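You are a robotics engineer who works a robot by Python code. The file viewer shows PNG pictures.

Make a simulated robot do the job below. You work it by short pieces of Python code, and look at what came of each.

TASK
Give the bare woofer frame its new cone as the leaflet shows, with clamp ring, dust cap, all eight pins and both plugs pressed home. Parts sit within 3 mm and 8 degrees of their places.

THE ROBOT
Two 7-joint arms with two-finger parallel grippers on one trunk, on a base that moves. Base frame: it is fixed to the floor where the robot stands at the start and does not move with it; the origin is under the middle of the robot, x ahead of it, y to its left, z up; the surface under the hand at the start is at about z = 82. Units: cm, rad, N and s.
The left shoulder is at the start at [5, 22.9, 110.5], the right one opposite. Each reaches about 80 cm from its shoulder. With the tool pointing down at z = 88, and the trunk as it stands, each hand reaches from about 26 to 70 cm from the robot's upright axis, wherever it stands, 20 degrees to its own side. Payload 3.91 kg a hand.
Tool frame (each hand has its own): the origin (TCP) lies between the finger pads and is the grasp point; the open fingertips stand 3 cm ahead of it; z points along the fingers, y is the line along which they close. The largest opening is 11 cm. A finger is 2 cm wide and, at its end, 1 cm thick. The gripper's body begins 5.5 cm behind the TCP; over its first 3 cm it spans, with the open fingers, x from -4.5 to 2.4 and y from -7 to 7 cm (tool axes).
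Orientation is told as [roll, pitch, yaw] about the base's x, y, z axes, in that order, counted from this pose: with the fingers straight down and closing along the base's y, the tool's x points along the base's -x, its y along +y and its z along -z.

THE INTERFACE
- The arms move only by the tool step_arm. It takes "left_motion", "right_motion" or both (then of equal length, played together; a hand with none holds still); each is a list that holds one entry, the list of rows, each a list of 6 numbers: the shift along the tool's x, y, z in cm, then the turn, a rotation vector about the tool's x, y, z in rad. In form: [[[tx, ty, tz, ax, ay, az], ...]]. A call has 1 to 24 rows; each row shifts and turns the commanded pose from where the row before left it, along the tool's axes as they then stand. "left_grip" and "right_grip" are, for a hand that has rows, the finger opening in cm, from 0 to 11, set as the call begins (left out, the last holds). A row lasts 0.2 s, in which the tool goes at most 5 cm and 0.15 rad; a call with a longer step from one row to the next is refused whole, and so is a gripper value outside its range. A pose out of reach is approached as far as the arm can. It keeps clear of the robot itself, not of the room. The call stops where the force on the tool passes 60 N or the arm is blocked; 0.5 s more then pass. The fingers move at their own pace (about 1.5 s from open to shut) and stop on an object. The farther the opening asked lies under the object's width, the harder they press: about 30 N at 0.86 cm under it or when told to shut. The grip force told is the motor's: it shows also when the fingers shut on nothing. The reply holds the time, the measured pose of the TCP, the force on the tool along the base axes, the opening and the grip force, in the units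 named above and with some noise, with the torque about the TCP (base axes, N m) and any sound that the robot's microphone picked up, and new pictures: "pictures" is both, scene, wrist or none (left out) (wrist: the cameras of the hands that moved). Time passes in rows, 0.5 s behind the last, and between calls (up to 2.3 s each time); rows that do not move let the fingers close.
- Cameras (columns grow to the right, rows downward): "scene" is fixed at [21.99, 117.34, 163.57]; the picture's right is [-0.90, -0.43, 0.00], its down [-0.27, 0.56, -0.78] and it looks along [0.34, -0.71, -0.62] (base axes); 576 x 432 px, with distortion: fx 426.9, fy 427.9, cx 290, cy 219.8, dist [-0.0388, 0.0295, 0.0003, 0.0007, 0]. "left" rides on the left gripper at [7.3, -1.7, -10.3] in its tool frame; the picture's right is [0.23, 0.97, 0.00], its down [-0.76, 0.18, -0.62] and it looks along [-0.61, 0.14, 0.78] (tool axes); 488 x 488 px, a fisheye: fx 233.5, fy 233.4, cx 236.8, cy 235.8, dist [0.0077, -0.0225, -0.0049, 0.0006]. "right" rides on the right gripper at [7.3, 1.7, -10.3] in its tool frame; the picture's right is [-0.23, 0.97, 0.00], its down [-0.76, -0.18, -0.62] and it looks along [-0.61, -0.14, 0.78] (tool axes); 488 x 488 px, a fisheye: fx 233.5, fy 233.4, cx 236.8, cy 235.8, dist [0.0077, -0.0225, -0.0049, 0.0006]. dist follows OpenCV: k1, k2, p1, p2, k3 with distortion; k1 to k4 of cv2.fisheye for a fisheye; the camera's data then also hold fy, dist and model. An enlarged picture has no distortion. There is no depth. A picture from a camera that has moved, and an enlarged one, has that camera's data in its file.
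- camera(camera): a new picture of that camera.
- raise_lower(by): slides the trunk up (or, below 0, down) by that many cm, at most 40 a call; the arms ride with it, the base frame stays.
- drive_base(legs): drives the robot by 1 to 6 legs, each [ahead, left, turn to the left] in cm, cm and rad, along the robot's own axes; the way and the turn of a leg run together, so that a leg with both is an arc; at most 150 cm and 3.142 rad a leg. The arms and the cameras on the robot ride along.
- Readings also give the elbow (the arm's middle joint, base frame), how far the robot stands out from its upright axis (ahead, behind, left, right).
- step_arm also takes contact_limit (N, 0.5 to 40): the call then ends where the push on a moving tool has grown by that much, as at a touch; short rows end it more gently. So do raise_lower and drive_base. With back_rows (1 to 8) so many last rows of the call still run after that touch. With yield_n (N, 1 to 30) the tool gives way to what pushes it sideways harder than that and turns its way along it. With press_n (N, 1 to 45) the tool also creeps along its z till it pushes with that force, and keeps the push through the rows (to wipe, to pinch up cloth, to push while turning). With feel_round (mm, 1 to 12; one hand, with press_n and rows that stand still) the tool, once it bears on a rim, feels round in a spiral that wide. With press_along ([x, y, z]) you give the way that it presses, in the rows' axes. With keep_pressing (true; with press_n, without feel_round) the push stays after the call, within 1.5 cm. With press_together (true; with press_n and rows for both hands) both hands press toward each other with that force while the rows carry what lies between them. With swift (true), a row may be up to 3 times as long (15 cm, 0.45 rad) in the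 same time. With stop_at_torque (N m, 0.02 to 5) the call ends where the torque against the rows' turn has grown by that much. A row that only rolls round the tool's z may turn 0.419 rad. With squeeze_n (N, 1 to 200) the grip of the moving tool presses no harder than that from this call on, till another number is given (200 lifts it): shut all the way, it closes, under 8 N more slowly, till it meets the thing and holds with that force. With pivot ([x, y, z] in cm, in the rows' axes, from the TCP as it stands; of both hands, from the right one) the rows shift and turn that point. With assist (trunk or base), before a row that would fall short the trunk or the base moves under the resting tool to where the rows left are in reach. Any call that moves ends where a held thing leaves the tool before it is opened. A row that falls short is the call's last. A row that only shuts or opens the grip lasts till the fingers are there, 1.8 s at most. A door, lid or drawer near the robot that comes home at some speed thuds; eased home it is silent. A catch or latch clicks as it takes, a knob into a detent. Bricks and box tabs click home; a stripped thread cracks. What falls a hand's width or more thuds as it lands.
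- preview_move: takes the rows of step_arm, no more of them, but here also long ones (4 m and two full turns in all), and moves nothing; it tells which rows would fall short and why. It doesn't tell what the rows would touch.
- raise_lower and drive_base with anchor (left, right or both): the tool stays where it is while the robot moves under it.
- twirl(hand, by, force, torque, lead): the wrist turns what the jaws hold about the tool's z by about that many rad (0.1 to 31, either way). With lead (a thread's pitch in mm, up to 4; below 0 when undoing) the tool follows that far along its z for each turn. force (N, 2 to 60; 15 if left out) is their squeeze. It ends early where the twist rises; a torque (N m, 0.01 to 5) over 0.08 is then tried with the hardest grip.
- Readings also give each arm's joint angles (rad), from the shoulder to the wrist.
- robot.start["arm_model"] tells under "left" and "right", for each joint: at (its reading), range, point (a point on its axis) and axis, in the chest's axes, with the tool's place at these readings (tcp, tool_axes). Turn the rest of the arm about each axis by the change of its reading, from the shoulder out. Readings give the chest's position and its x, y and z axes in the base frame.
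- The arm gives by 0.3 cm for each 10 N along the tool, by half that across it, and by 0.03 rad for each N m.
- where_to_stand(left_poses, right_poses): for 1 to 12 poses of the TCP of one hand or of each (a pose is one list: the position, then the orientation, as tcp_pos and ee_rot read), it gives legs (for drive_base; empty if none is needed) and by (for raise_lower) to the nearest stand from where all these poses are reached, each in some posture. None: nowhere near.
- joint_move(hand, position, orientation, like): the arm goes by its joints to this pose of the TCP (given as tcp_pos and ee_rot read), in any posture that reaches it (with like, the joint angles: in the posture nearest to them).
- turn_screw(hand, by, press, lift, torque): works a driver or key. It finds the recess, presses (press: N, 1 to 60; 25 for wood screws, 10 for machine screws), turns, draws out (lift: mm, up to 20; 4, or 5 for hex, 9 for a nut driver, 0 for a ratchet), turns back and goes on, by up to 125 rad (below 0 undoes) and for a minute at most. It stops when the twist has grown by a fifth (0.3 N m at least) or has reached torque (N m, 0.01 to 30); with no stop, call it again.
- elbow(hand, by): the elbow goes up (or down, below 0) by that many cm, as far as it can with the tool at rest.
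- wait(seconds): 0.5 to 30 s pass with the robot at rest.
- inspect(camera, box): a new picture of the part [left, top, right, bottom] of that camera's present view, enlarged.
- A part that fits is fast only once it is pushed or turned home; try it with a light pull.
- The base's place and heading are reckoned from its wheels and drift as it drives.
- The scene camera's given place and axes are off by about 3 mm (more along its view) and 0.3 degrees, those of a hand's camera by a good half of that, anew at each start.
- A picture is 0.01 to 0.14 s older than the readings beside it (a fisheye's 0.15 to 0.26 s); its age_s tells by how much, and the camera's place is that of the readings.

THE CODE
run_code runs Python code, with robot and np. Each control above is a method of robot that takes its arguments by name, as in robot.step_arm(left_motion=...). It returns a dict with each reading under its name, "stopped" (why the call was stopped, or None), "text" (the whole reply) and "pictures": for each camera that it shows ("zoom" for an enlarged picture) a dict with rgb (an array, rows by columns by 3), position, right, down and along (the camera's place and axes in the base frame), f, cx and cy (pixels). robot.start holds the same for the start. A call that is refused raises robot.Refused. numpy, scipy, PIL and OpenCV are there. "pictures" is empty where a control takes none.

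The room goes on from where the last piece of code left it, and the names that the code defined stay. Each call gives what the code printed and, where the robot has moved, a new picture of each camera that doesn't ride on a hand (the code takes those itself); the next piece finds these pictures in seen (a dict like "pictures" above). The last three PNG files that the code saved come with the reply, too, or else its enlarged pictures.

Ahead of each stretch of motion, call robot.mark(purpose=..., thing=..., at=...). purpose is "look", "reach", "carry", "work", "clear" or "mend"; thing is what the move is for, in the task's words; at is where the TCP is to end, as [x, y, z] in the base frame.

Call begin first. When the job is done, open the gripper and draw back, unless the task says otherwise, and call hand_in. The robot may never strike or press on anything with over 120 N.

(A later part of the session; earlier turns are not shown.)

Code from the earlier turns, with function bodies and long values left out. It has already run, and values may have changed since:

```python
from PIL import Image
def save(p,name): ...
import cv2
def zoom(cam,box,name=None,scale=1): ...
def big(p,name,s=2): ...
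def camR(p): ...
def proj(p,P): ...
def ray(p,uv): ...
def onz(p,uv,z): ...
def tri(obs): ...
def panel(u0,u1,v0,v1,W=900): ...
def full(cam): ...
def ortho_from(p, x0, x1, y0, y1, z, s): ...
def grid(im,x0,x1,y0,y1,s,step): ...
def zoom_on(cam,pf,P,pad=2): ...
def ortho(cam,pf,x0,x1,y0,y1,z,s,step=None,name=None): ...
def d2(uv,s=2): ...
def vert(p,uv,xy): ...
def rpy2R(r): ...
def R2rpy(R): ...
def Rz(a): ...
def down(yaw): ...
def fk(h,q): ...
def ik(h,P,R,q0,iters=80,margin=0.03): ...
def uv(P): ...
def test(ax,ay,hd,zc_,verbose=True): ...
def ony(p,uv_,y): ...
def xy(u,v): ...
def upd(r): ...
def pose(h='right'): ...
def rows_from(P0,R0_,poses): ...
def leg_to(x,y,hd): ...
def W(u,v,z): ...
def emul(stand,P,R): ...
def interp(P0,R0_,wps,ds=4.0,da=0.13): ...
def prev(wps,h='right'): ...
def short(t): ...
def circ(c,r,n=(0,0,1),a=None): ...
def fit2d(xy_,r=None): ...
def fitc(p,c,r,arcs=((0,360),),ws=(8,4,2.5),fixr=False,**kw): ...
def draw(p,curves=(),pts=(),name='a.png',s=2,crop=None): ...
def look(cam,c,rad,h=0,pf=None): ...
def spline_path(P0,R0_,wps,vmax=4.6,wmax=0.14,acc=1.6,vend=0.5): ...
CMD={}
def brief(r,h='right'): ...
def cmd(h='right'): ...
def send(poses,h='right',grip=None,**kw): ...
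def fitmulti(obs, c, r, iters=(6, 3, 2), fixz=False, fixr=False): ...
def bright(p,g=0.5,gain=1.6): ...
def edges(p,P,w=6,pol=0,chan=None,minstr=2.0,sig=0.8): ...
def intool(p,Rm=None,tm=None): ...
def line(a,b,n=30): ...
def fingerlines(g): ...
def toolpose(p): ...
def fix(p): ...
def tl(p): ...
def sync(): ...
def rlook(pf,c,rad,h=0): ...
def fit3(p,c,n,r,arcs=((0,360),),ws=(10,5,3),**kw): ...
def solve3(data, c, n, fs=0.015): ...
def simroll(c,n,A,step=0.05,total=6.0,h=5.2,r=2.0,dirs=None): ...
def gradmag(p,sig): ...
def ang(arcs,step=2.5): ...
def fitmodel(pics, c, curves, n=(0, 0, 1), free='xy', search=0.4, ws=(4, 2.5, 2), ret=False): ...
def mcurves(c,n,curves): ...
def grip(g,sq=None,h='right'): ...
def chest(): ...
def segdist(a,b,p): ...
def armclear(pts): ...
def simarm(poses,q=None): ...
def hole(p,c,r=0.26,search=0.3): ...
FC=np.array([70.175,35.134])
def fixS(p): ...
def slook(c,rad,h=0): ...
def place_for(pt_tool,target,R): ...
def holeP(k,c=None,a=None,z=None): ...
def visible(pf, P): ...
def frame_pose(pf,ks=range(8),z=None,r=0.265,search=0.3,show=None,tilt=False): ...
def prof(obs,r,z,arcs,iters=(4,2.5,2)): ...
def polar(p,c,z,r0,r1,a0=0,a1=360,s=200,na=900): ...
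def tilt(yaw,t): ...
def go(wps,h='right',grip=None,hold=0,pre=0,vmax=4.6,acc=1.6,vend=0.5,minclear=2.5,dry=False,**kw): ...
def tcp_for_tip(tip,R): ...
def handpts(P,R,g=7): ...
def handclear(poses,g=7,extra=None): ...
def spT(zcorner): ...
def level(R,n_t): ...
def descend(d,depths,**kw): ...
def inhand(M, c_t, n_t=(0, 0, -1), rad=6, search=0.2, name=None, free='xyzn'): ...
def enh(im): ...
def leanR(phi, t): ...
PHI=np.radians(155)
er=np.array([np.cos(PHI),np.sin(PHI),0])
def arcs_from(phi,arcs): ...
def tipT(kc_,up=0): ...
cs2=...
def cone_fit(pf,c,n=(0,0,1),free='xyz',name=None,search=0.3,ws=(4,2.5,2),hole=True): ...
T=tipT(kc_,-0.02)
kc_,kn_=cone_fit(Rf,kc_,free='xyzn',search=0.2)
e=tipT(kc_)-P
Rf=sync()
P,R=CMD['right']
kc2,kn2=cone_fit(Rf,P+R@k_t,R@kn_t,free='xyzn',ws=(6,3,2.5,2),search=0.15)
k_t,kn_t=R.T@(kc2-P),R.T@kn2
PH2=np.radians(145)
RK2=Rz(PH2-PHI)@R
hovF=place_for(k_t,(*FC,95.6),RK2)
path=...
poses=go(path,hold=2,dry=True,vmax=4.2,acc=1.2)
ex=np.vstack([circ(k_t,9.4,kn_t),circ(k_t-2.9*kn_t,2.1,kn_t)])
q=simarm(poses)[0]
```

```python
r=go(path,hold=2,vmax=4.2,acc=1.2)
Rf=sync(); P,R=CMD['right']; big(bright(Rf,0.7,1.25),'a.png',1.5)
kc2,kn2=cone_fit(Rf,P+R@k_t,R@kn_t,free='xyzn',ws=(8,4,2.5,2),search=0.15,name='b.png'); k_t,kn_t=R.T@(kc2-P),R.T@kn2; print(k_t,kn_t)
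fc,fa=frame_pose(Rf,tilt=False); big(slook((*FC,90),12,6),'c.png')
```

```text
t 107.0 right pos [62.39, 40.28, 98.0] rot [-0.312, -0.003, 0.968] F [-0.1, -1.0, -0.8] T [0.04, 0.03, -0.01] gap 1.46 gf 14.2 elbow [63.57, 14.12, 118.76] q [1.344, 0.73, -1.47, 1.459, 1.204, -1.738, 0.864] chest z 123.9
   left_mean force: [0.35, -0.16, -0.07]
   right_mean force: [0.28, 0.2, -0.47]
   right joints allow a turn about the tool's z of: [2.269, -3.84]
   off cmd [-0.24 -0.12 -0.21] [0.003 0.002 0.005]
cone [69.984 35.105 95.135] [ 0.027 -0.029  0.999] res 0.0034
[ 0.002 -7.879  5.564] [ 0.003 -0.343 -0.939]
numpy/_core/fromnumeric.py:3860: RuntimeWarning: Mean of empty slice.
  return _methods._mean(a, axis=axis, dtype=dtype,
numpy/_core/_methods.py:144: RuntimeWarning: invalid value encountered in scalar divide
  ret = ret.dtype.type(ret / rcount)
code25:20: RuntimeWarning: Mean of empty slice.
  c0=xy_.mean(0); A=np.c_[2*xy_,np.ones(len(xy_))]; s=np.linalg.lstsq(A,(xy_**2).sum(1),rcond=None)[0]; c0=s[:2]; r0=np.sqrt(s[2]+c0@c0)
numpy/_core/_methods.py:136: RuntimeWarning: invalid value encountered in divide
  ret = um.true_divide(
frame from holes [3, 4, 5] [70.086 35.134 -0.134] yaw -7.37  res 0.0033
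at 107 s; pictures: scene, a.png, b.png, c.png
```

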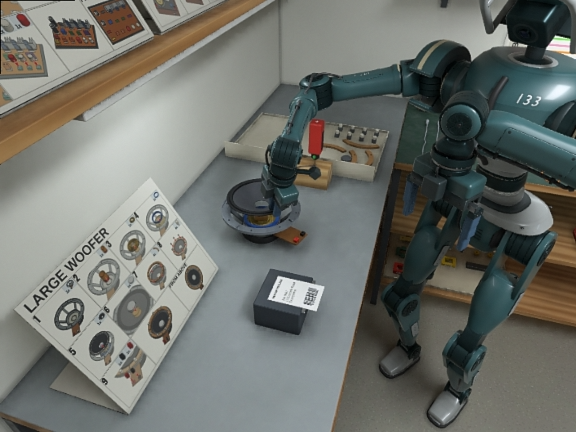

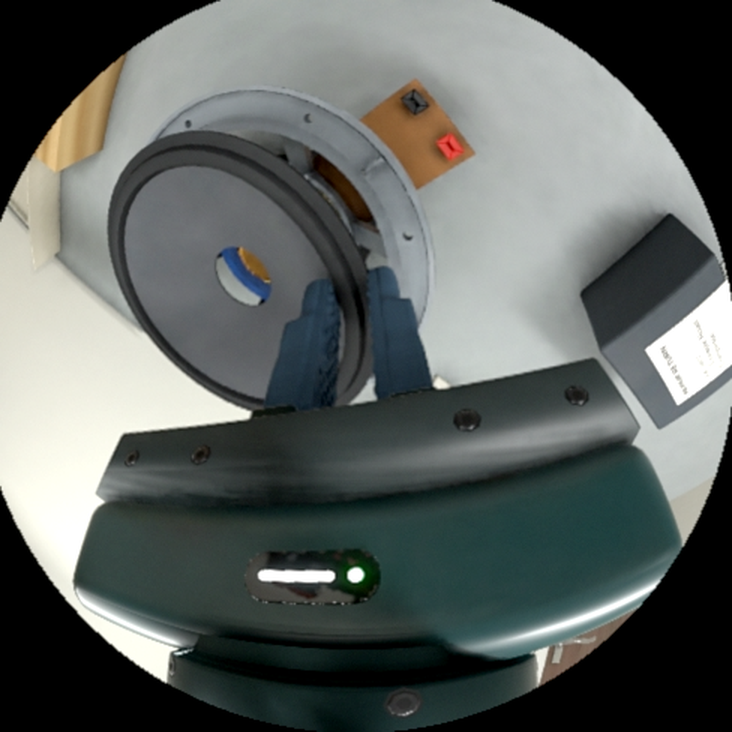

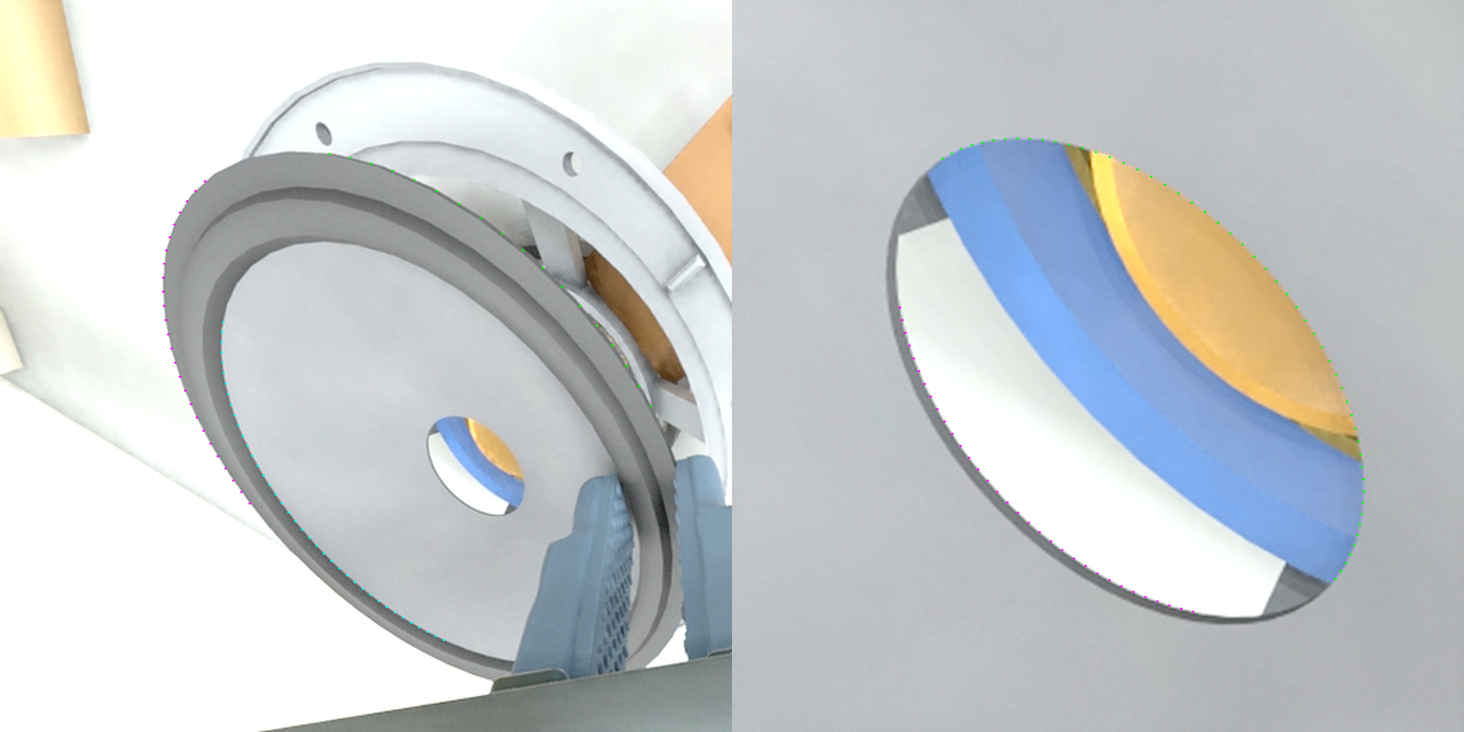

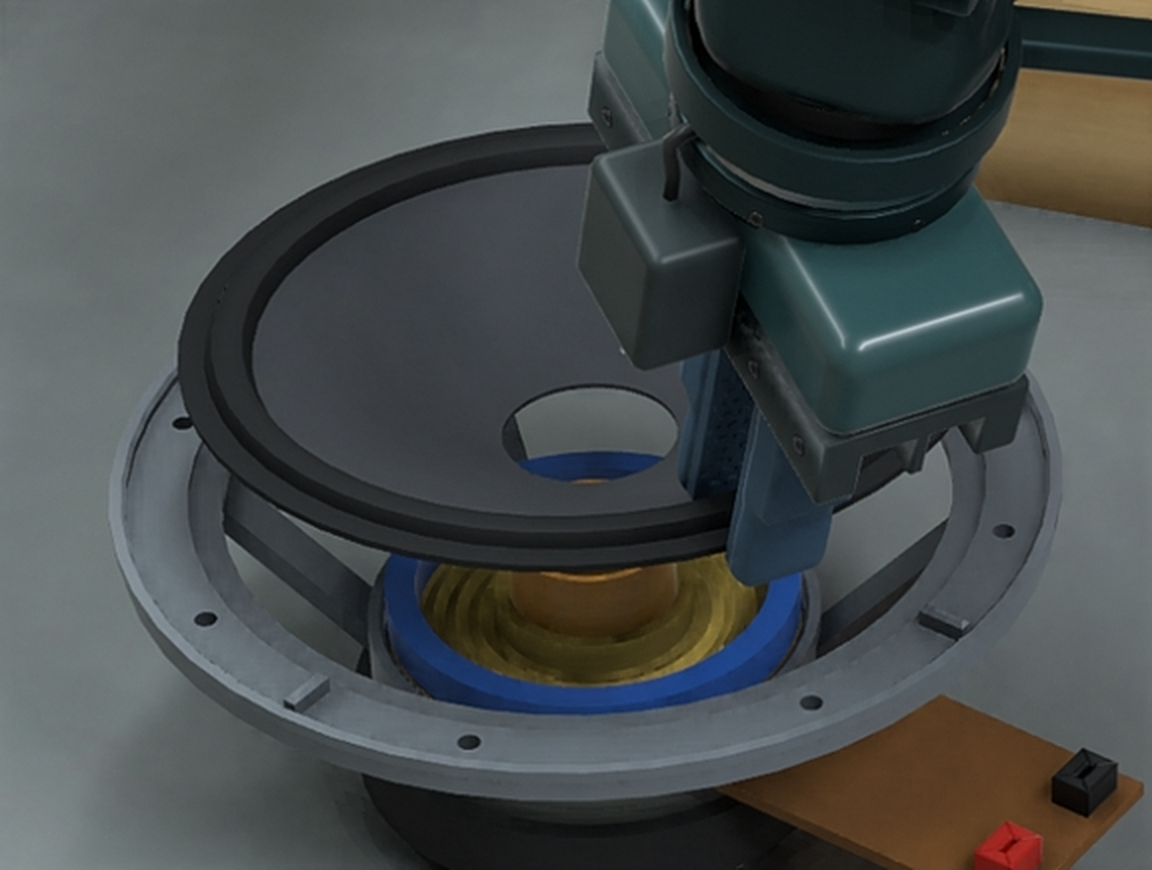

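```python
import warnings; warnings.filterwarnings('ignore')
hb_t=k_t-2.894*kn_t; RL=level(R,kn_t)
T=place_for(hb_t,(fc[0],fc[1],89.42+fc[2]+0.45),RL)
r=go([(T,RL)],vmax=0.9,acc=0.5,vend=0.25,hold=2,contact_limit=3)
Rf=sync(); P,R=CMD['right']
kc2,kn2=cone_fit(Rf,P+R@k_t,R@kn_t,free='xyzn',ws=(6,3,2.5,2),search=0.1); k_t,kn_t=R.T@(kc2-P),R.T@kn2; print(k_t,kn_t)
fc,fa=frame_pose(Rf); hb=kc2-2.894*kn2; print('hole bottom rel',hb-fc)
z=rlook(Rf,hb,2.8); az=np.arctan2(*(Rf['position'][:2]-fc[:2])[::-1])
ct,_,res=fitmodel(z,(fc[0],fc[1],89.42+fc[2]),[(2.0,0,arcs_from(az,((120,240),))),(1.8,0,arcs_from(az,((120,240),)))],search=0.15); print('coil top rel',ct-fc,res)
draw(z,[circ(ct,2.0),circ(ct,1.8)],[],'a.png')
```

```text
t 108.9 right pos [62.58, 40.39, 95.1] rot [-0.351, 0.005, 0.966] F [-0.7, -0.2, -0.7] T [0.01, 0.03, 0.03] gap 1.46 gf 14.1 elbow [63.1, 14.99, 117.33] q [1.302, 0.693, -1.497, 1.408, 1.159, -1.712, 0.867] chest z 123.9
   left_mean force: [-0.16, -0.23, -0.25]
   right_mean force: [-0.02, 0.04, -0.6]
   right joints allow a turn about the tool's z of: [2.269, -3.84]
   off cmd [ 0.15 -0.04 -0.05] [-0.002  0.001 -0.   ]
cone [70.296 35.117 92.639] [-0.001  0.002  1.   ] res 0.0040
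[ 0.009 -7.865  5.554] [ 0.003 -0.345 -0.939]
frame from holes [3, 4, 5] [70.259 35.139 -0.05 ] yaw -7.30  res 0.0013
hole bottom rel [ 0.04  -0.027 89.795]
coil top rel [ 0.    -0.005 89.42 ] 0.0026947888550907795
at 109 s; pictures: scene, a.png
```

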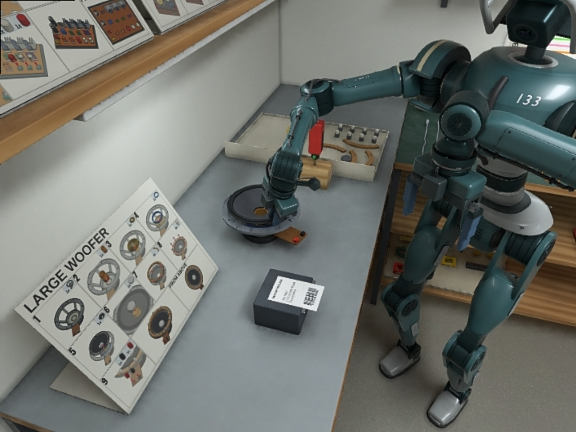

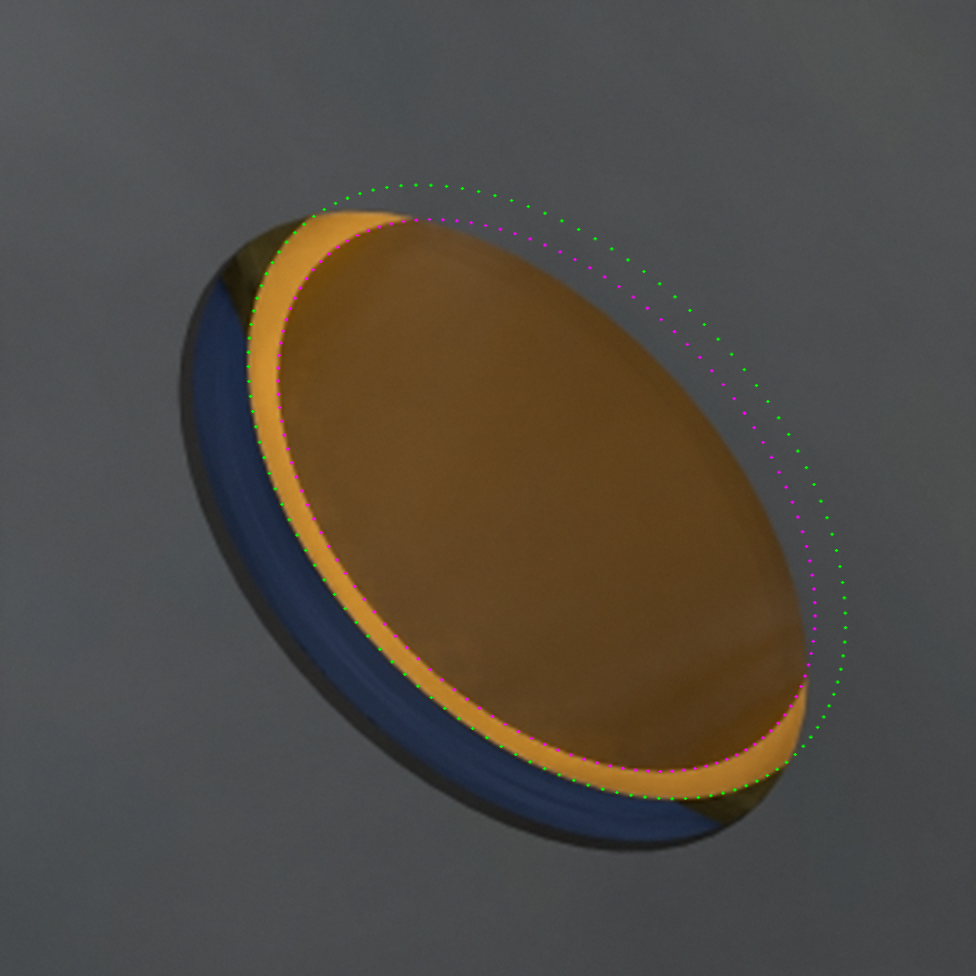

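```python
r=descend(ct[:2]-hb[:2],[0.03,0.1,0.2,0.32,0.44,0.56,0.68,0.8,0.92,1.04,1.16,1.28,1.4],contact_limit=2.5)
Rf=sync(); P,R=CMD['right']
kc2,kn2=cone_fit(Rf,P+R@k_t,R@kn_t,free='xyzn',ws=(8,4,2.5,2),search=0.1,hole=False); print(R.T@(kc2-P),R.T@kn2)
fc,fa=frame_pose(Rf); print('flange rel',kc2-fc)
big(bright(rlook(Rf,kc2-[0,0,2.9],2.9,1),0.7,1.3),'a.png'); big(slook((*FC,90),12,3),'b.png')
```

```text
t 111.9 right pos [62.47, 40.4, 94.2] rot [-0.351, 0.005, 0.966] F [-0.1, 0.1, 1.6] T [0.02, 0.02, 0.01] gap 1.46 gf 13.2 elbow [62.79, 15.1, 117.05] q [1.285, 0.688, -1.501, 1.398, 1.148, -1.696, 0.867] chest z 123.9
   right joints allow a turn about the tool's z of: [2.269, -3.84]
   stopped in row 12 (right hand): the force on the tool changed by as much as was asked; the commanded pose now lies on the row's line, as far along as the tool got
cone [70.21  35.184 91.634] [-0.001  0.     1.   ] res 0.0053
[ 0.016 -7.871  5.595] [ 0.003 -0.344 -0.939]
frame from holes [4, 5] [70.2   35.249 -0.111] yaw -7.25  res 0.0000
flange rel [ 0.01  -0.065 91.745]
at 112 s; pictures: scene, a.png, b.png
```

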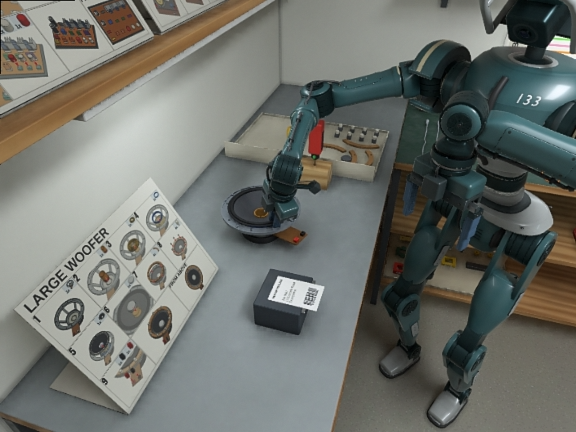

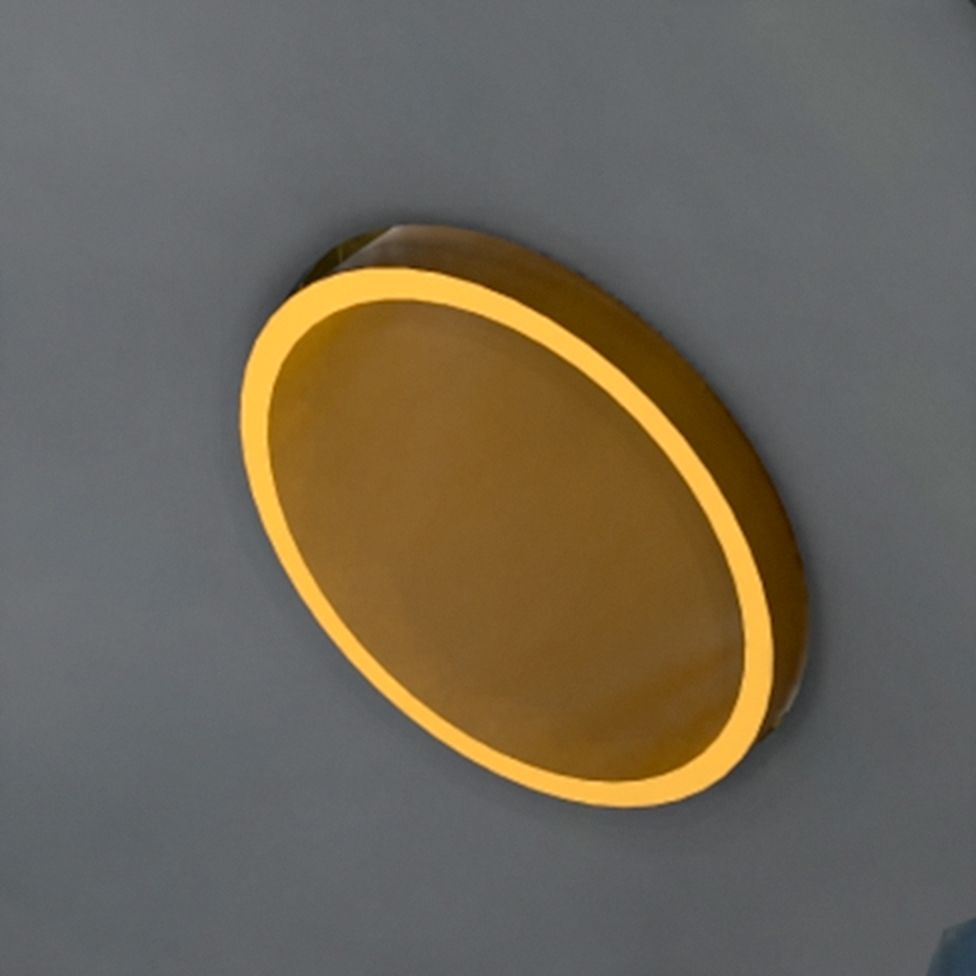

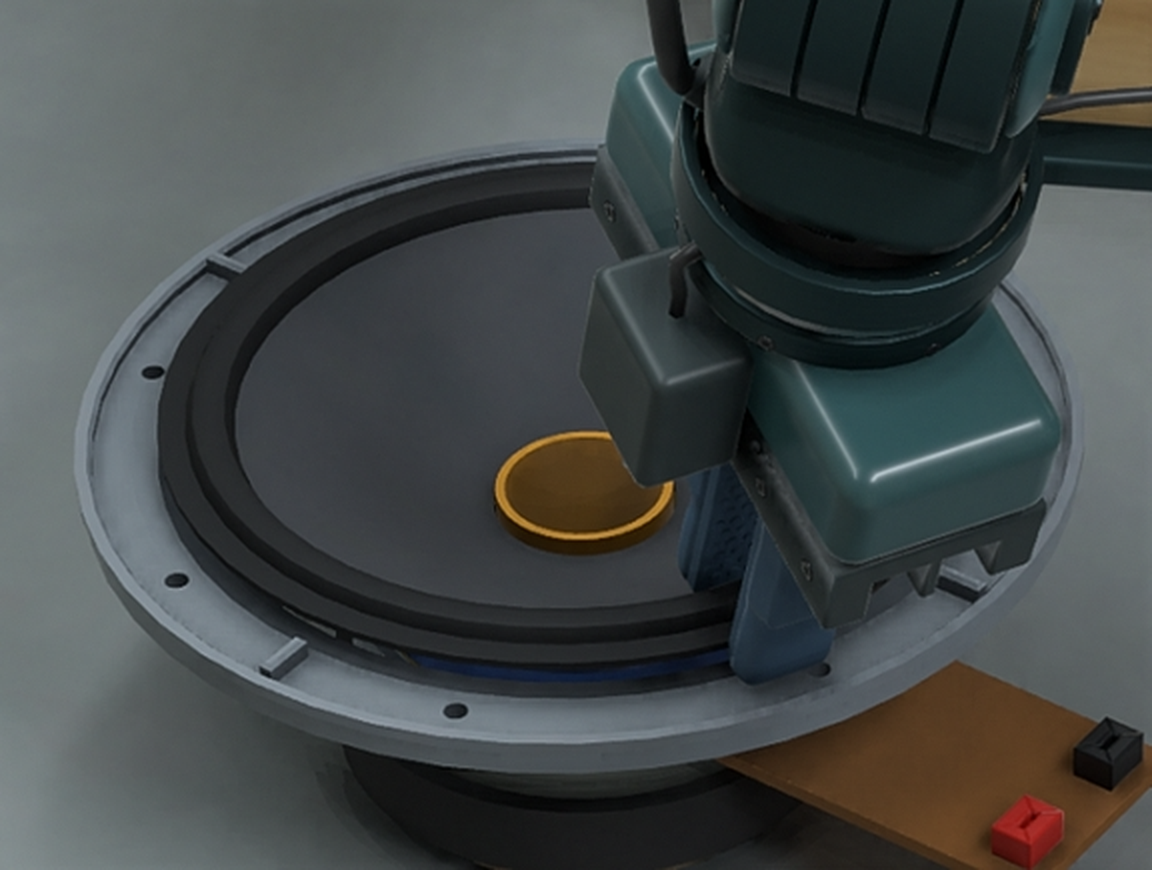

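```python
robot.mark(purpose='clear',thing='cone',at=list(P+[0,0,5]))
r=send([(P+[0,0,0.18],R)]*4,grip=2.5)
Rf=sync(); P,R=CMD['right']; fc,fa=frame_pose(Rf)
kc2,kn2=cone_fit(Rf,np.r_[fc[:2],90.8+fc[2]],free='xyzn',ws=(6,3,2.5,2),search=0.2,hole=False,name='a.png'); print('flange rel',kc2-fc)
big(slook((*FC,90),12,3),'b.png')
```

```text
t 112.8 right pos [62.6, 40.38, 94.41] rot [-0.36, 0.01, 0.965] F [0.9, -1.6, 2.8] T [-0.03, -0.03, -0.05] gap 2.40 gf 0.0 elbow [63.23, 15.08, 116.49] q [1.29, 0.682, -1.503, 1.395, 1.148, -1.707, 0.867] chest z 123.9
   left_mean force: [-0.43, 0.22, -0.13]
   right_mean force: [1.63, -1.36, 2.83]
   right joints allow a turn about the tool's z of: [2.269, -3.84]
   off cmd [ 0.05 -0.11  0.06] [-0.01  -0.003 -0.002]
frame from holes [0, 2, 4, 5, 6, 7] [70.228 35.171 -0.095] yaw -7.45  res 0.0073
cone [70.238 35.07  90.883] [-0.015  0.006  1.   ] res 0.0058
flange rel [ 0.011 -0.101 90.978]
at 113 s; pictures: scene, a.png, b.png
```

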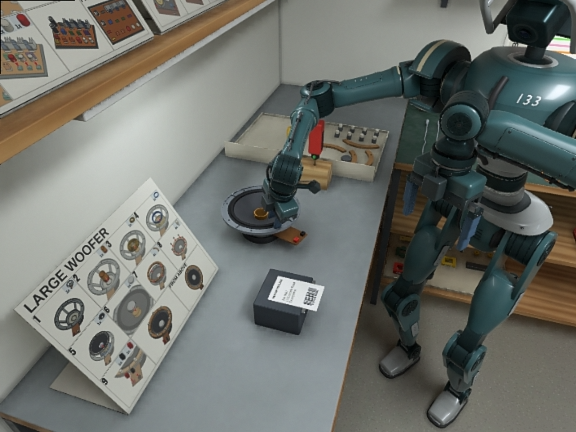

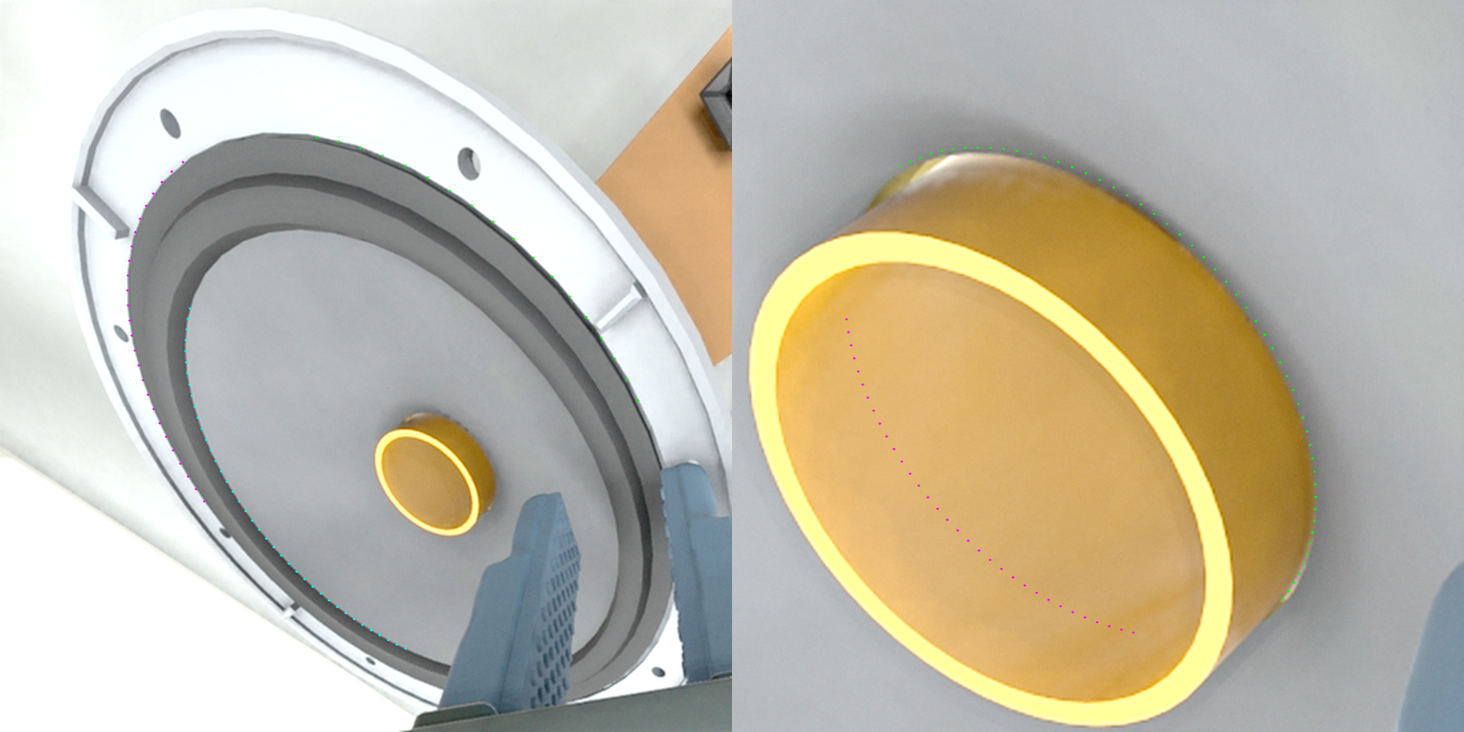

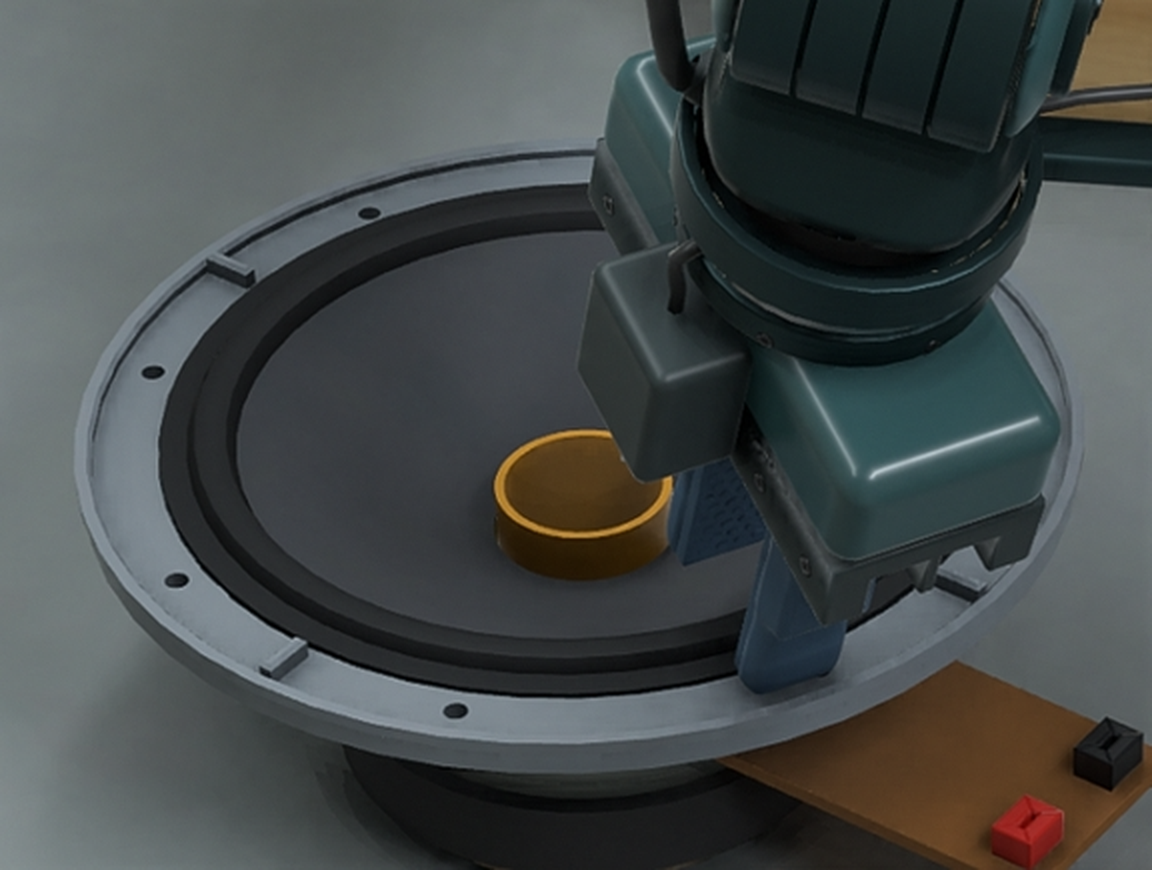

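```python
fc,fa=frame_pose(Rf,tilt=True)
ims=[]
for a in (-100,-60,-20,20,60,100,180,220):
    pnt=np.r_[fc[:2]+9.4*np.array([np.cos(np.radians(a)),np.sin(np.radians(a))]),91+fc[2]]
    try:
        z=rlook(Rf,pnt,1.3); ims.append(polar(z,fc,91+fc[2],8.6,10.0,a-6,a+6,s=300,na=170))
    except Exception as e: print(a,e)
top=np.hstack(ims)
zs=slook((*FC,91),11.4); bot=polar(zs,FC,91,8.6,10.0,-180,180,s=300,na=top.shape[1])
Image.fromarray(np.vstack([top,bot])).save('a.png')
kc2,kn2=cone_fit(Rf,kc2,kn2,free='xyzn',ws=(3,2.5,2),search=0,hole=True); print('flange rel',kc2-fc)
az=np.radians(125)
Ms=[(9.38,0.095,((-120,0),(0,110))),(7.686,-0.075,((-110,0),))]
cS_,nS_,res=fitmodel(bright(zs,0.7,1.3),(*FC,90.85),Ms,free='xyzn',search=0.15); print(cS_-[*FC,0],nS_,res); draw(bright(zs,0.7,1.3),mcurves(cS_,nS_,Ms),[],'b.png')
```

```text
frame from holes [0, 2, 4, 5, 6, 7] [70.23  35.167 -0.098] yaw -7.42 [ 0.001 -0.001] res 0.0013
cone [70.255 35.052 90.87 ] [-0.015  0.006  1.   ] res 0.0079
flange rel [ 0.025 -0.114 90.968]
[-0.002  0.125 91.086] [-0.009  0.014  1.   ] 0.007762016289036389
at 113 s; pictures: a.png, b.png
```

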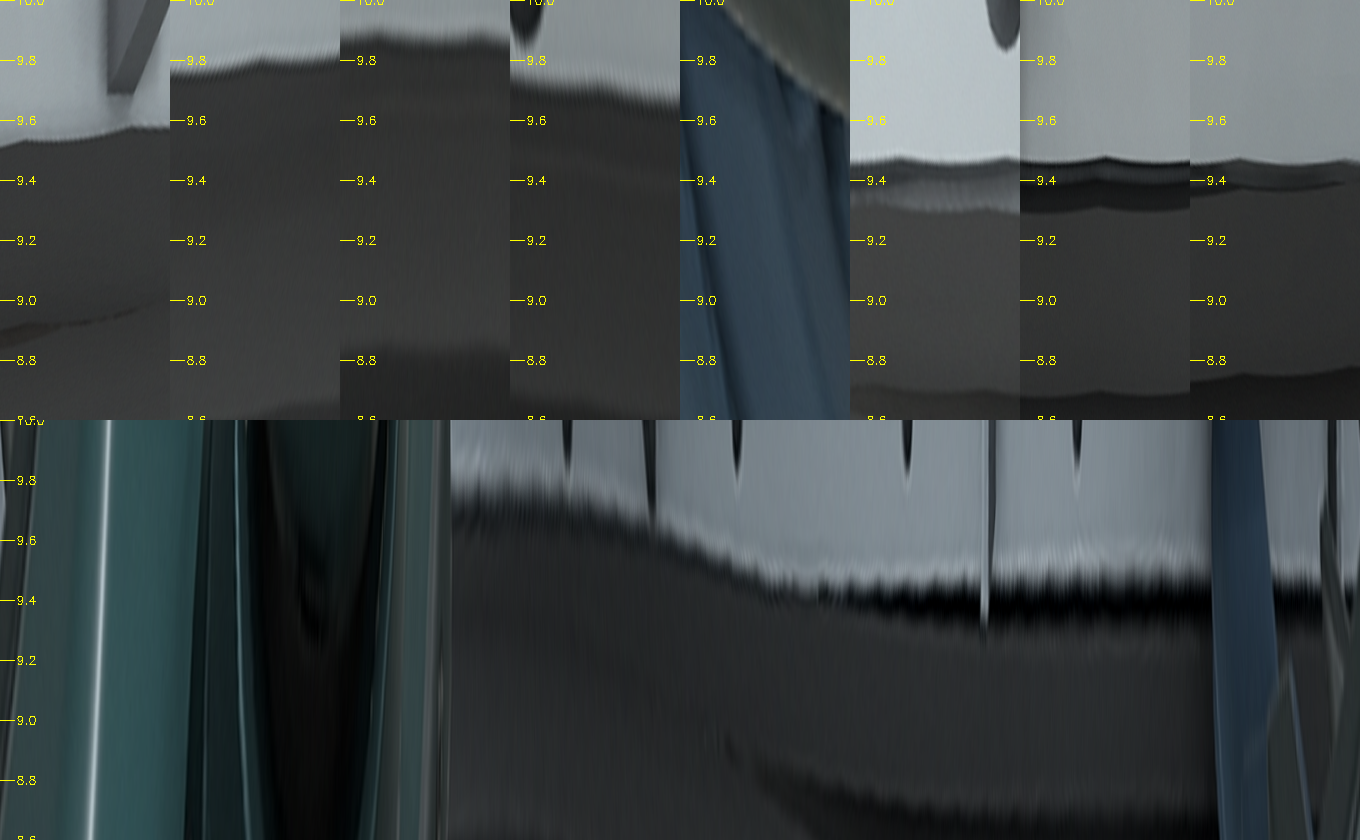

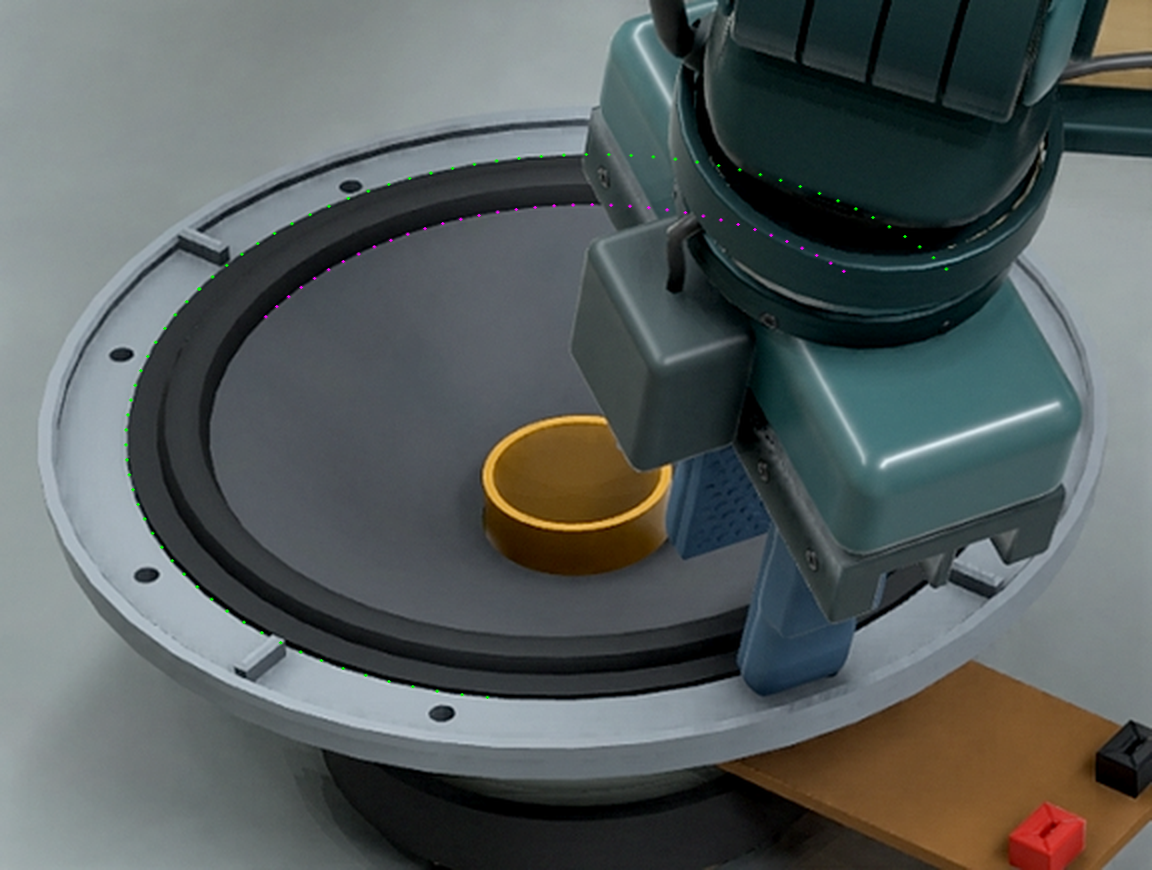

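```python
Rv=down(np.radians(60))
r=go([(P+[0,0,3],R),(np.array([69.5,38.5,101.5]),leanR(np.radians(148),0.12)),(np.array([74.5,36.5,103]),Rv)],hold=2)
Rf=sync(); P,R=CMD['right']; big(Rf,'b.png',2); fc,fa=frame_pose(Rf,tilt=True); print(Rf['position'])
def rimview(Rf,fc,name,r0=8.9,r1=9.8,s=350):
    ims=[]
    for a in range(-150,181,30):
        pnt=np.r_[fc[:2]+9.4*np.array([np.cos(np.radians(a)),np.sin(np.radians(a))]),91+fc[2]]
        try:
            z=rlook(Rf,pnt,1.3); im=polar(bright(z,0.7,1.3),fc,91+fc[2],r0,r1,a-5,a+5,s=s,na=200); cv2.putText(im,str(a),(100,20),0,0.6,(255,0,0),2); ims.append(im)
        except Exception as e: ims.append(np.zeros((int((r1-r0)*s),200,3),np.uint8))
    Image.fromarray(np.vstack([np.hstack(ims[:6]),np.hstack(ims[6:])])).save(name)
rimview(Rf,fc,'a.png')
```

```text
t 114.7 right pos [74.42, 36.52, 102.92] rot [0.007, 0.0, 1.048] F [0.6, 0.6, 0.3] T [-0.02, -0.01, -0.02] gap 2.47 gf 0.2 elbow [66.32, 7.64, 120.32] q [1.349, 0.956, -1.267, 1.215, 1.415, -1.639, 0.298] chest z 123.9
   left_mean force: [0.19, -0.19, 0.03]
   right_mean force: [0.21, 0.05, 0.4]
   right joints allow a turn about the tool's z of: [2.618, -3.316]
   off cmd [-0.08  0.02 -0.08] [0.003 0.006 0.001]
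frame from holes [2, 3, 4, 5, 6, 7] [70.274 35.127 -0.147] yaw -7.24 [0.002 0.   ] res 0.0005
[ 69.614  31.289 113.181]
at 115 s; pictures: scene, b.png, a.png
```

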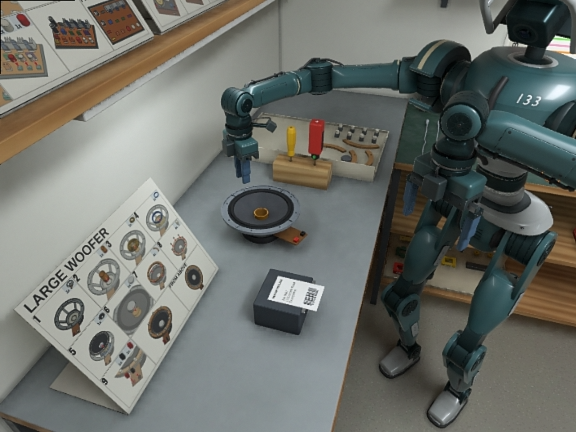

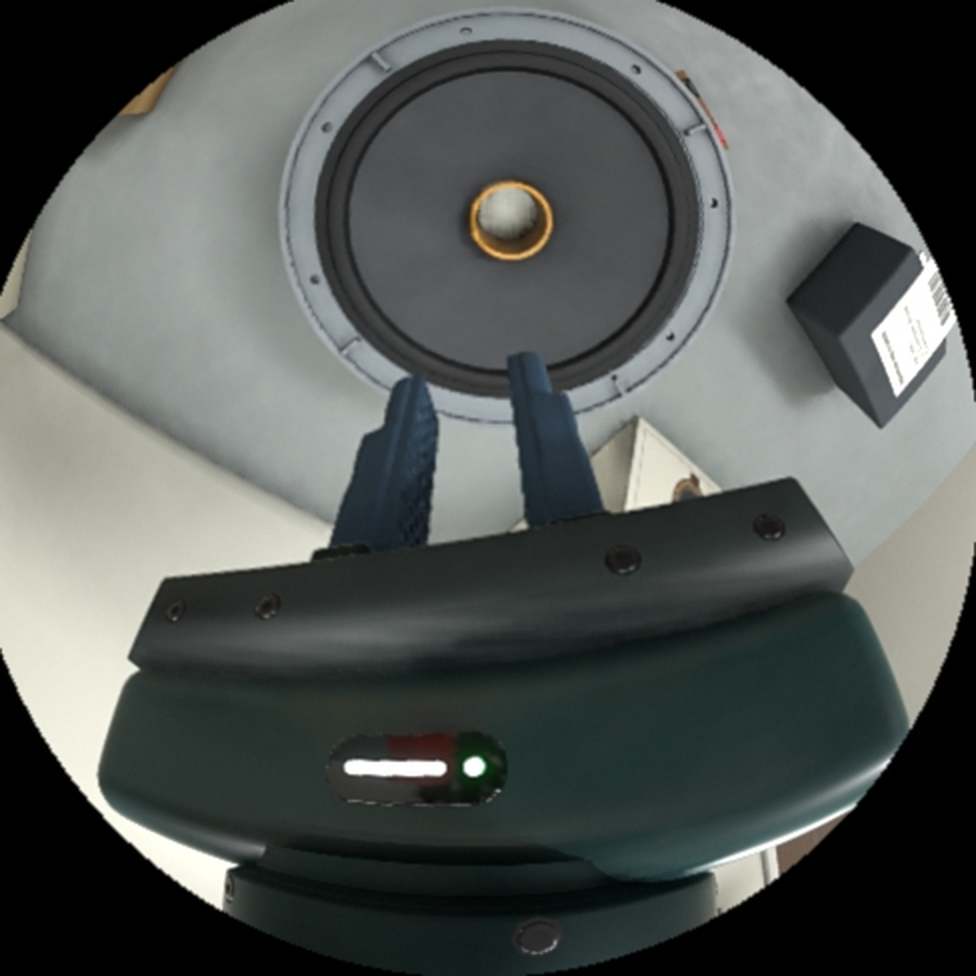

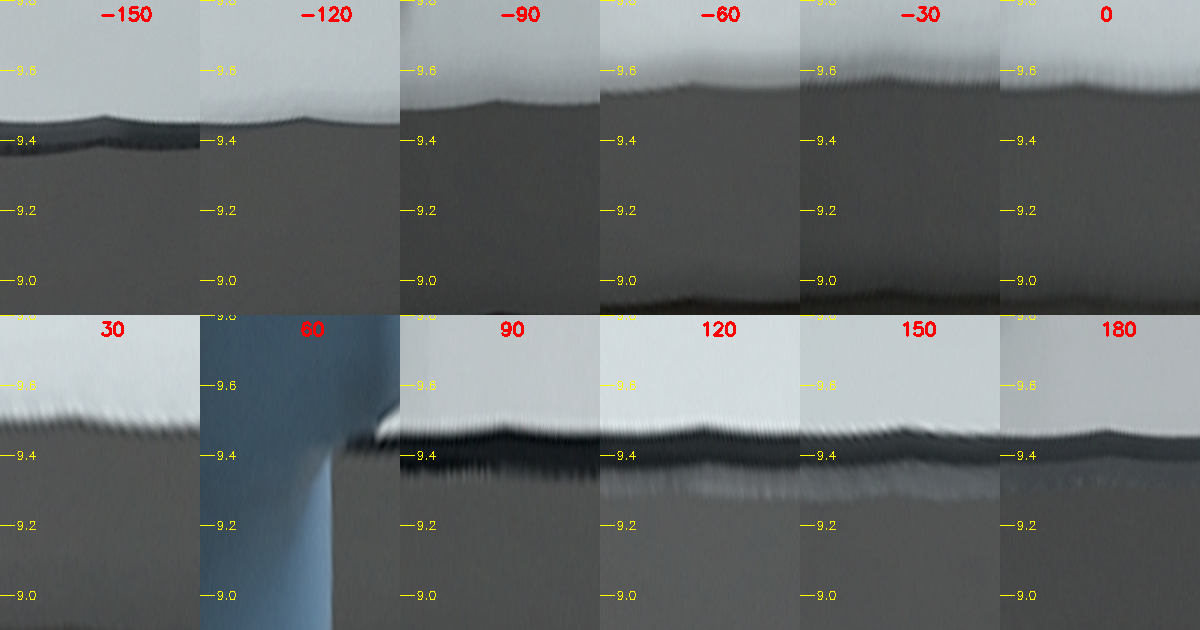

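```python
Rf=sync(); print(CMD['right'][0], CMD['right'][1].round(3))
Image.fromarray(Rf['rgb']).resize((976,976),Image.LANCZOS).save('a.png')
fc,fy=frame_pose(Rf)
rimview(Rf,fc,'b.png')
c,n=cone_fit(Rf,np.r_[fc[:2],90.85],free='xyzn',name='c.png')
print(c-np.r_[fc[:2],91+fc[2]])
```

```text
[ 74.532  36.621 102.922] [[-0.498 -0.867 -0.004]
 [-0.867  0.498  0.006]
 [-0.003  0.006 -1.   ]]
frame from holes [2, 3, 4, 5, 6, 7] [70.272 35.131 -0.145] yaw -7.24  res 0.0073
cone [70.443 35.06  90.91 ] [0.024 0.017 1.   ] res 0.0078
[ 0.172 -0.071  0.055]
at 115 s; pictures: a.png, b.png, c.png
```

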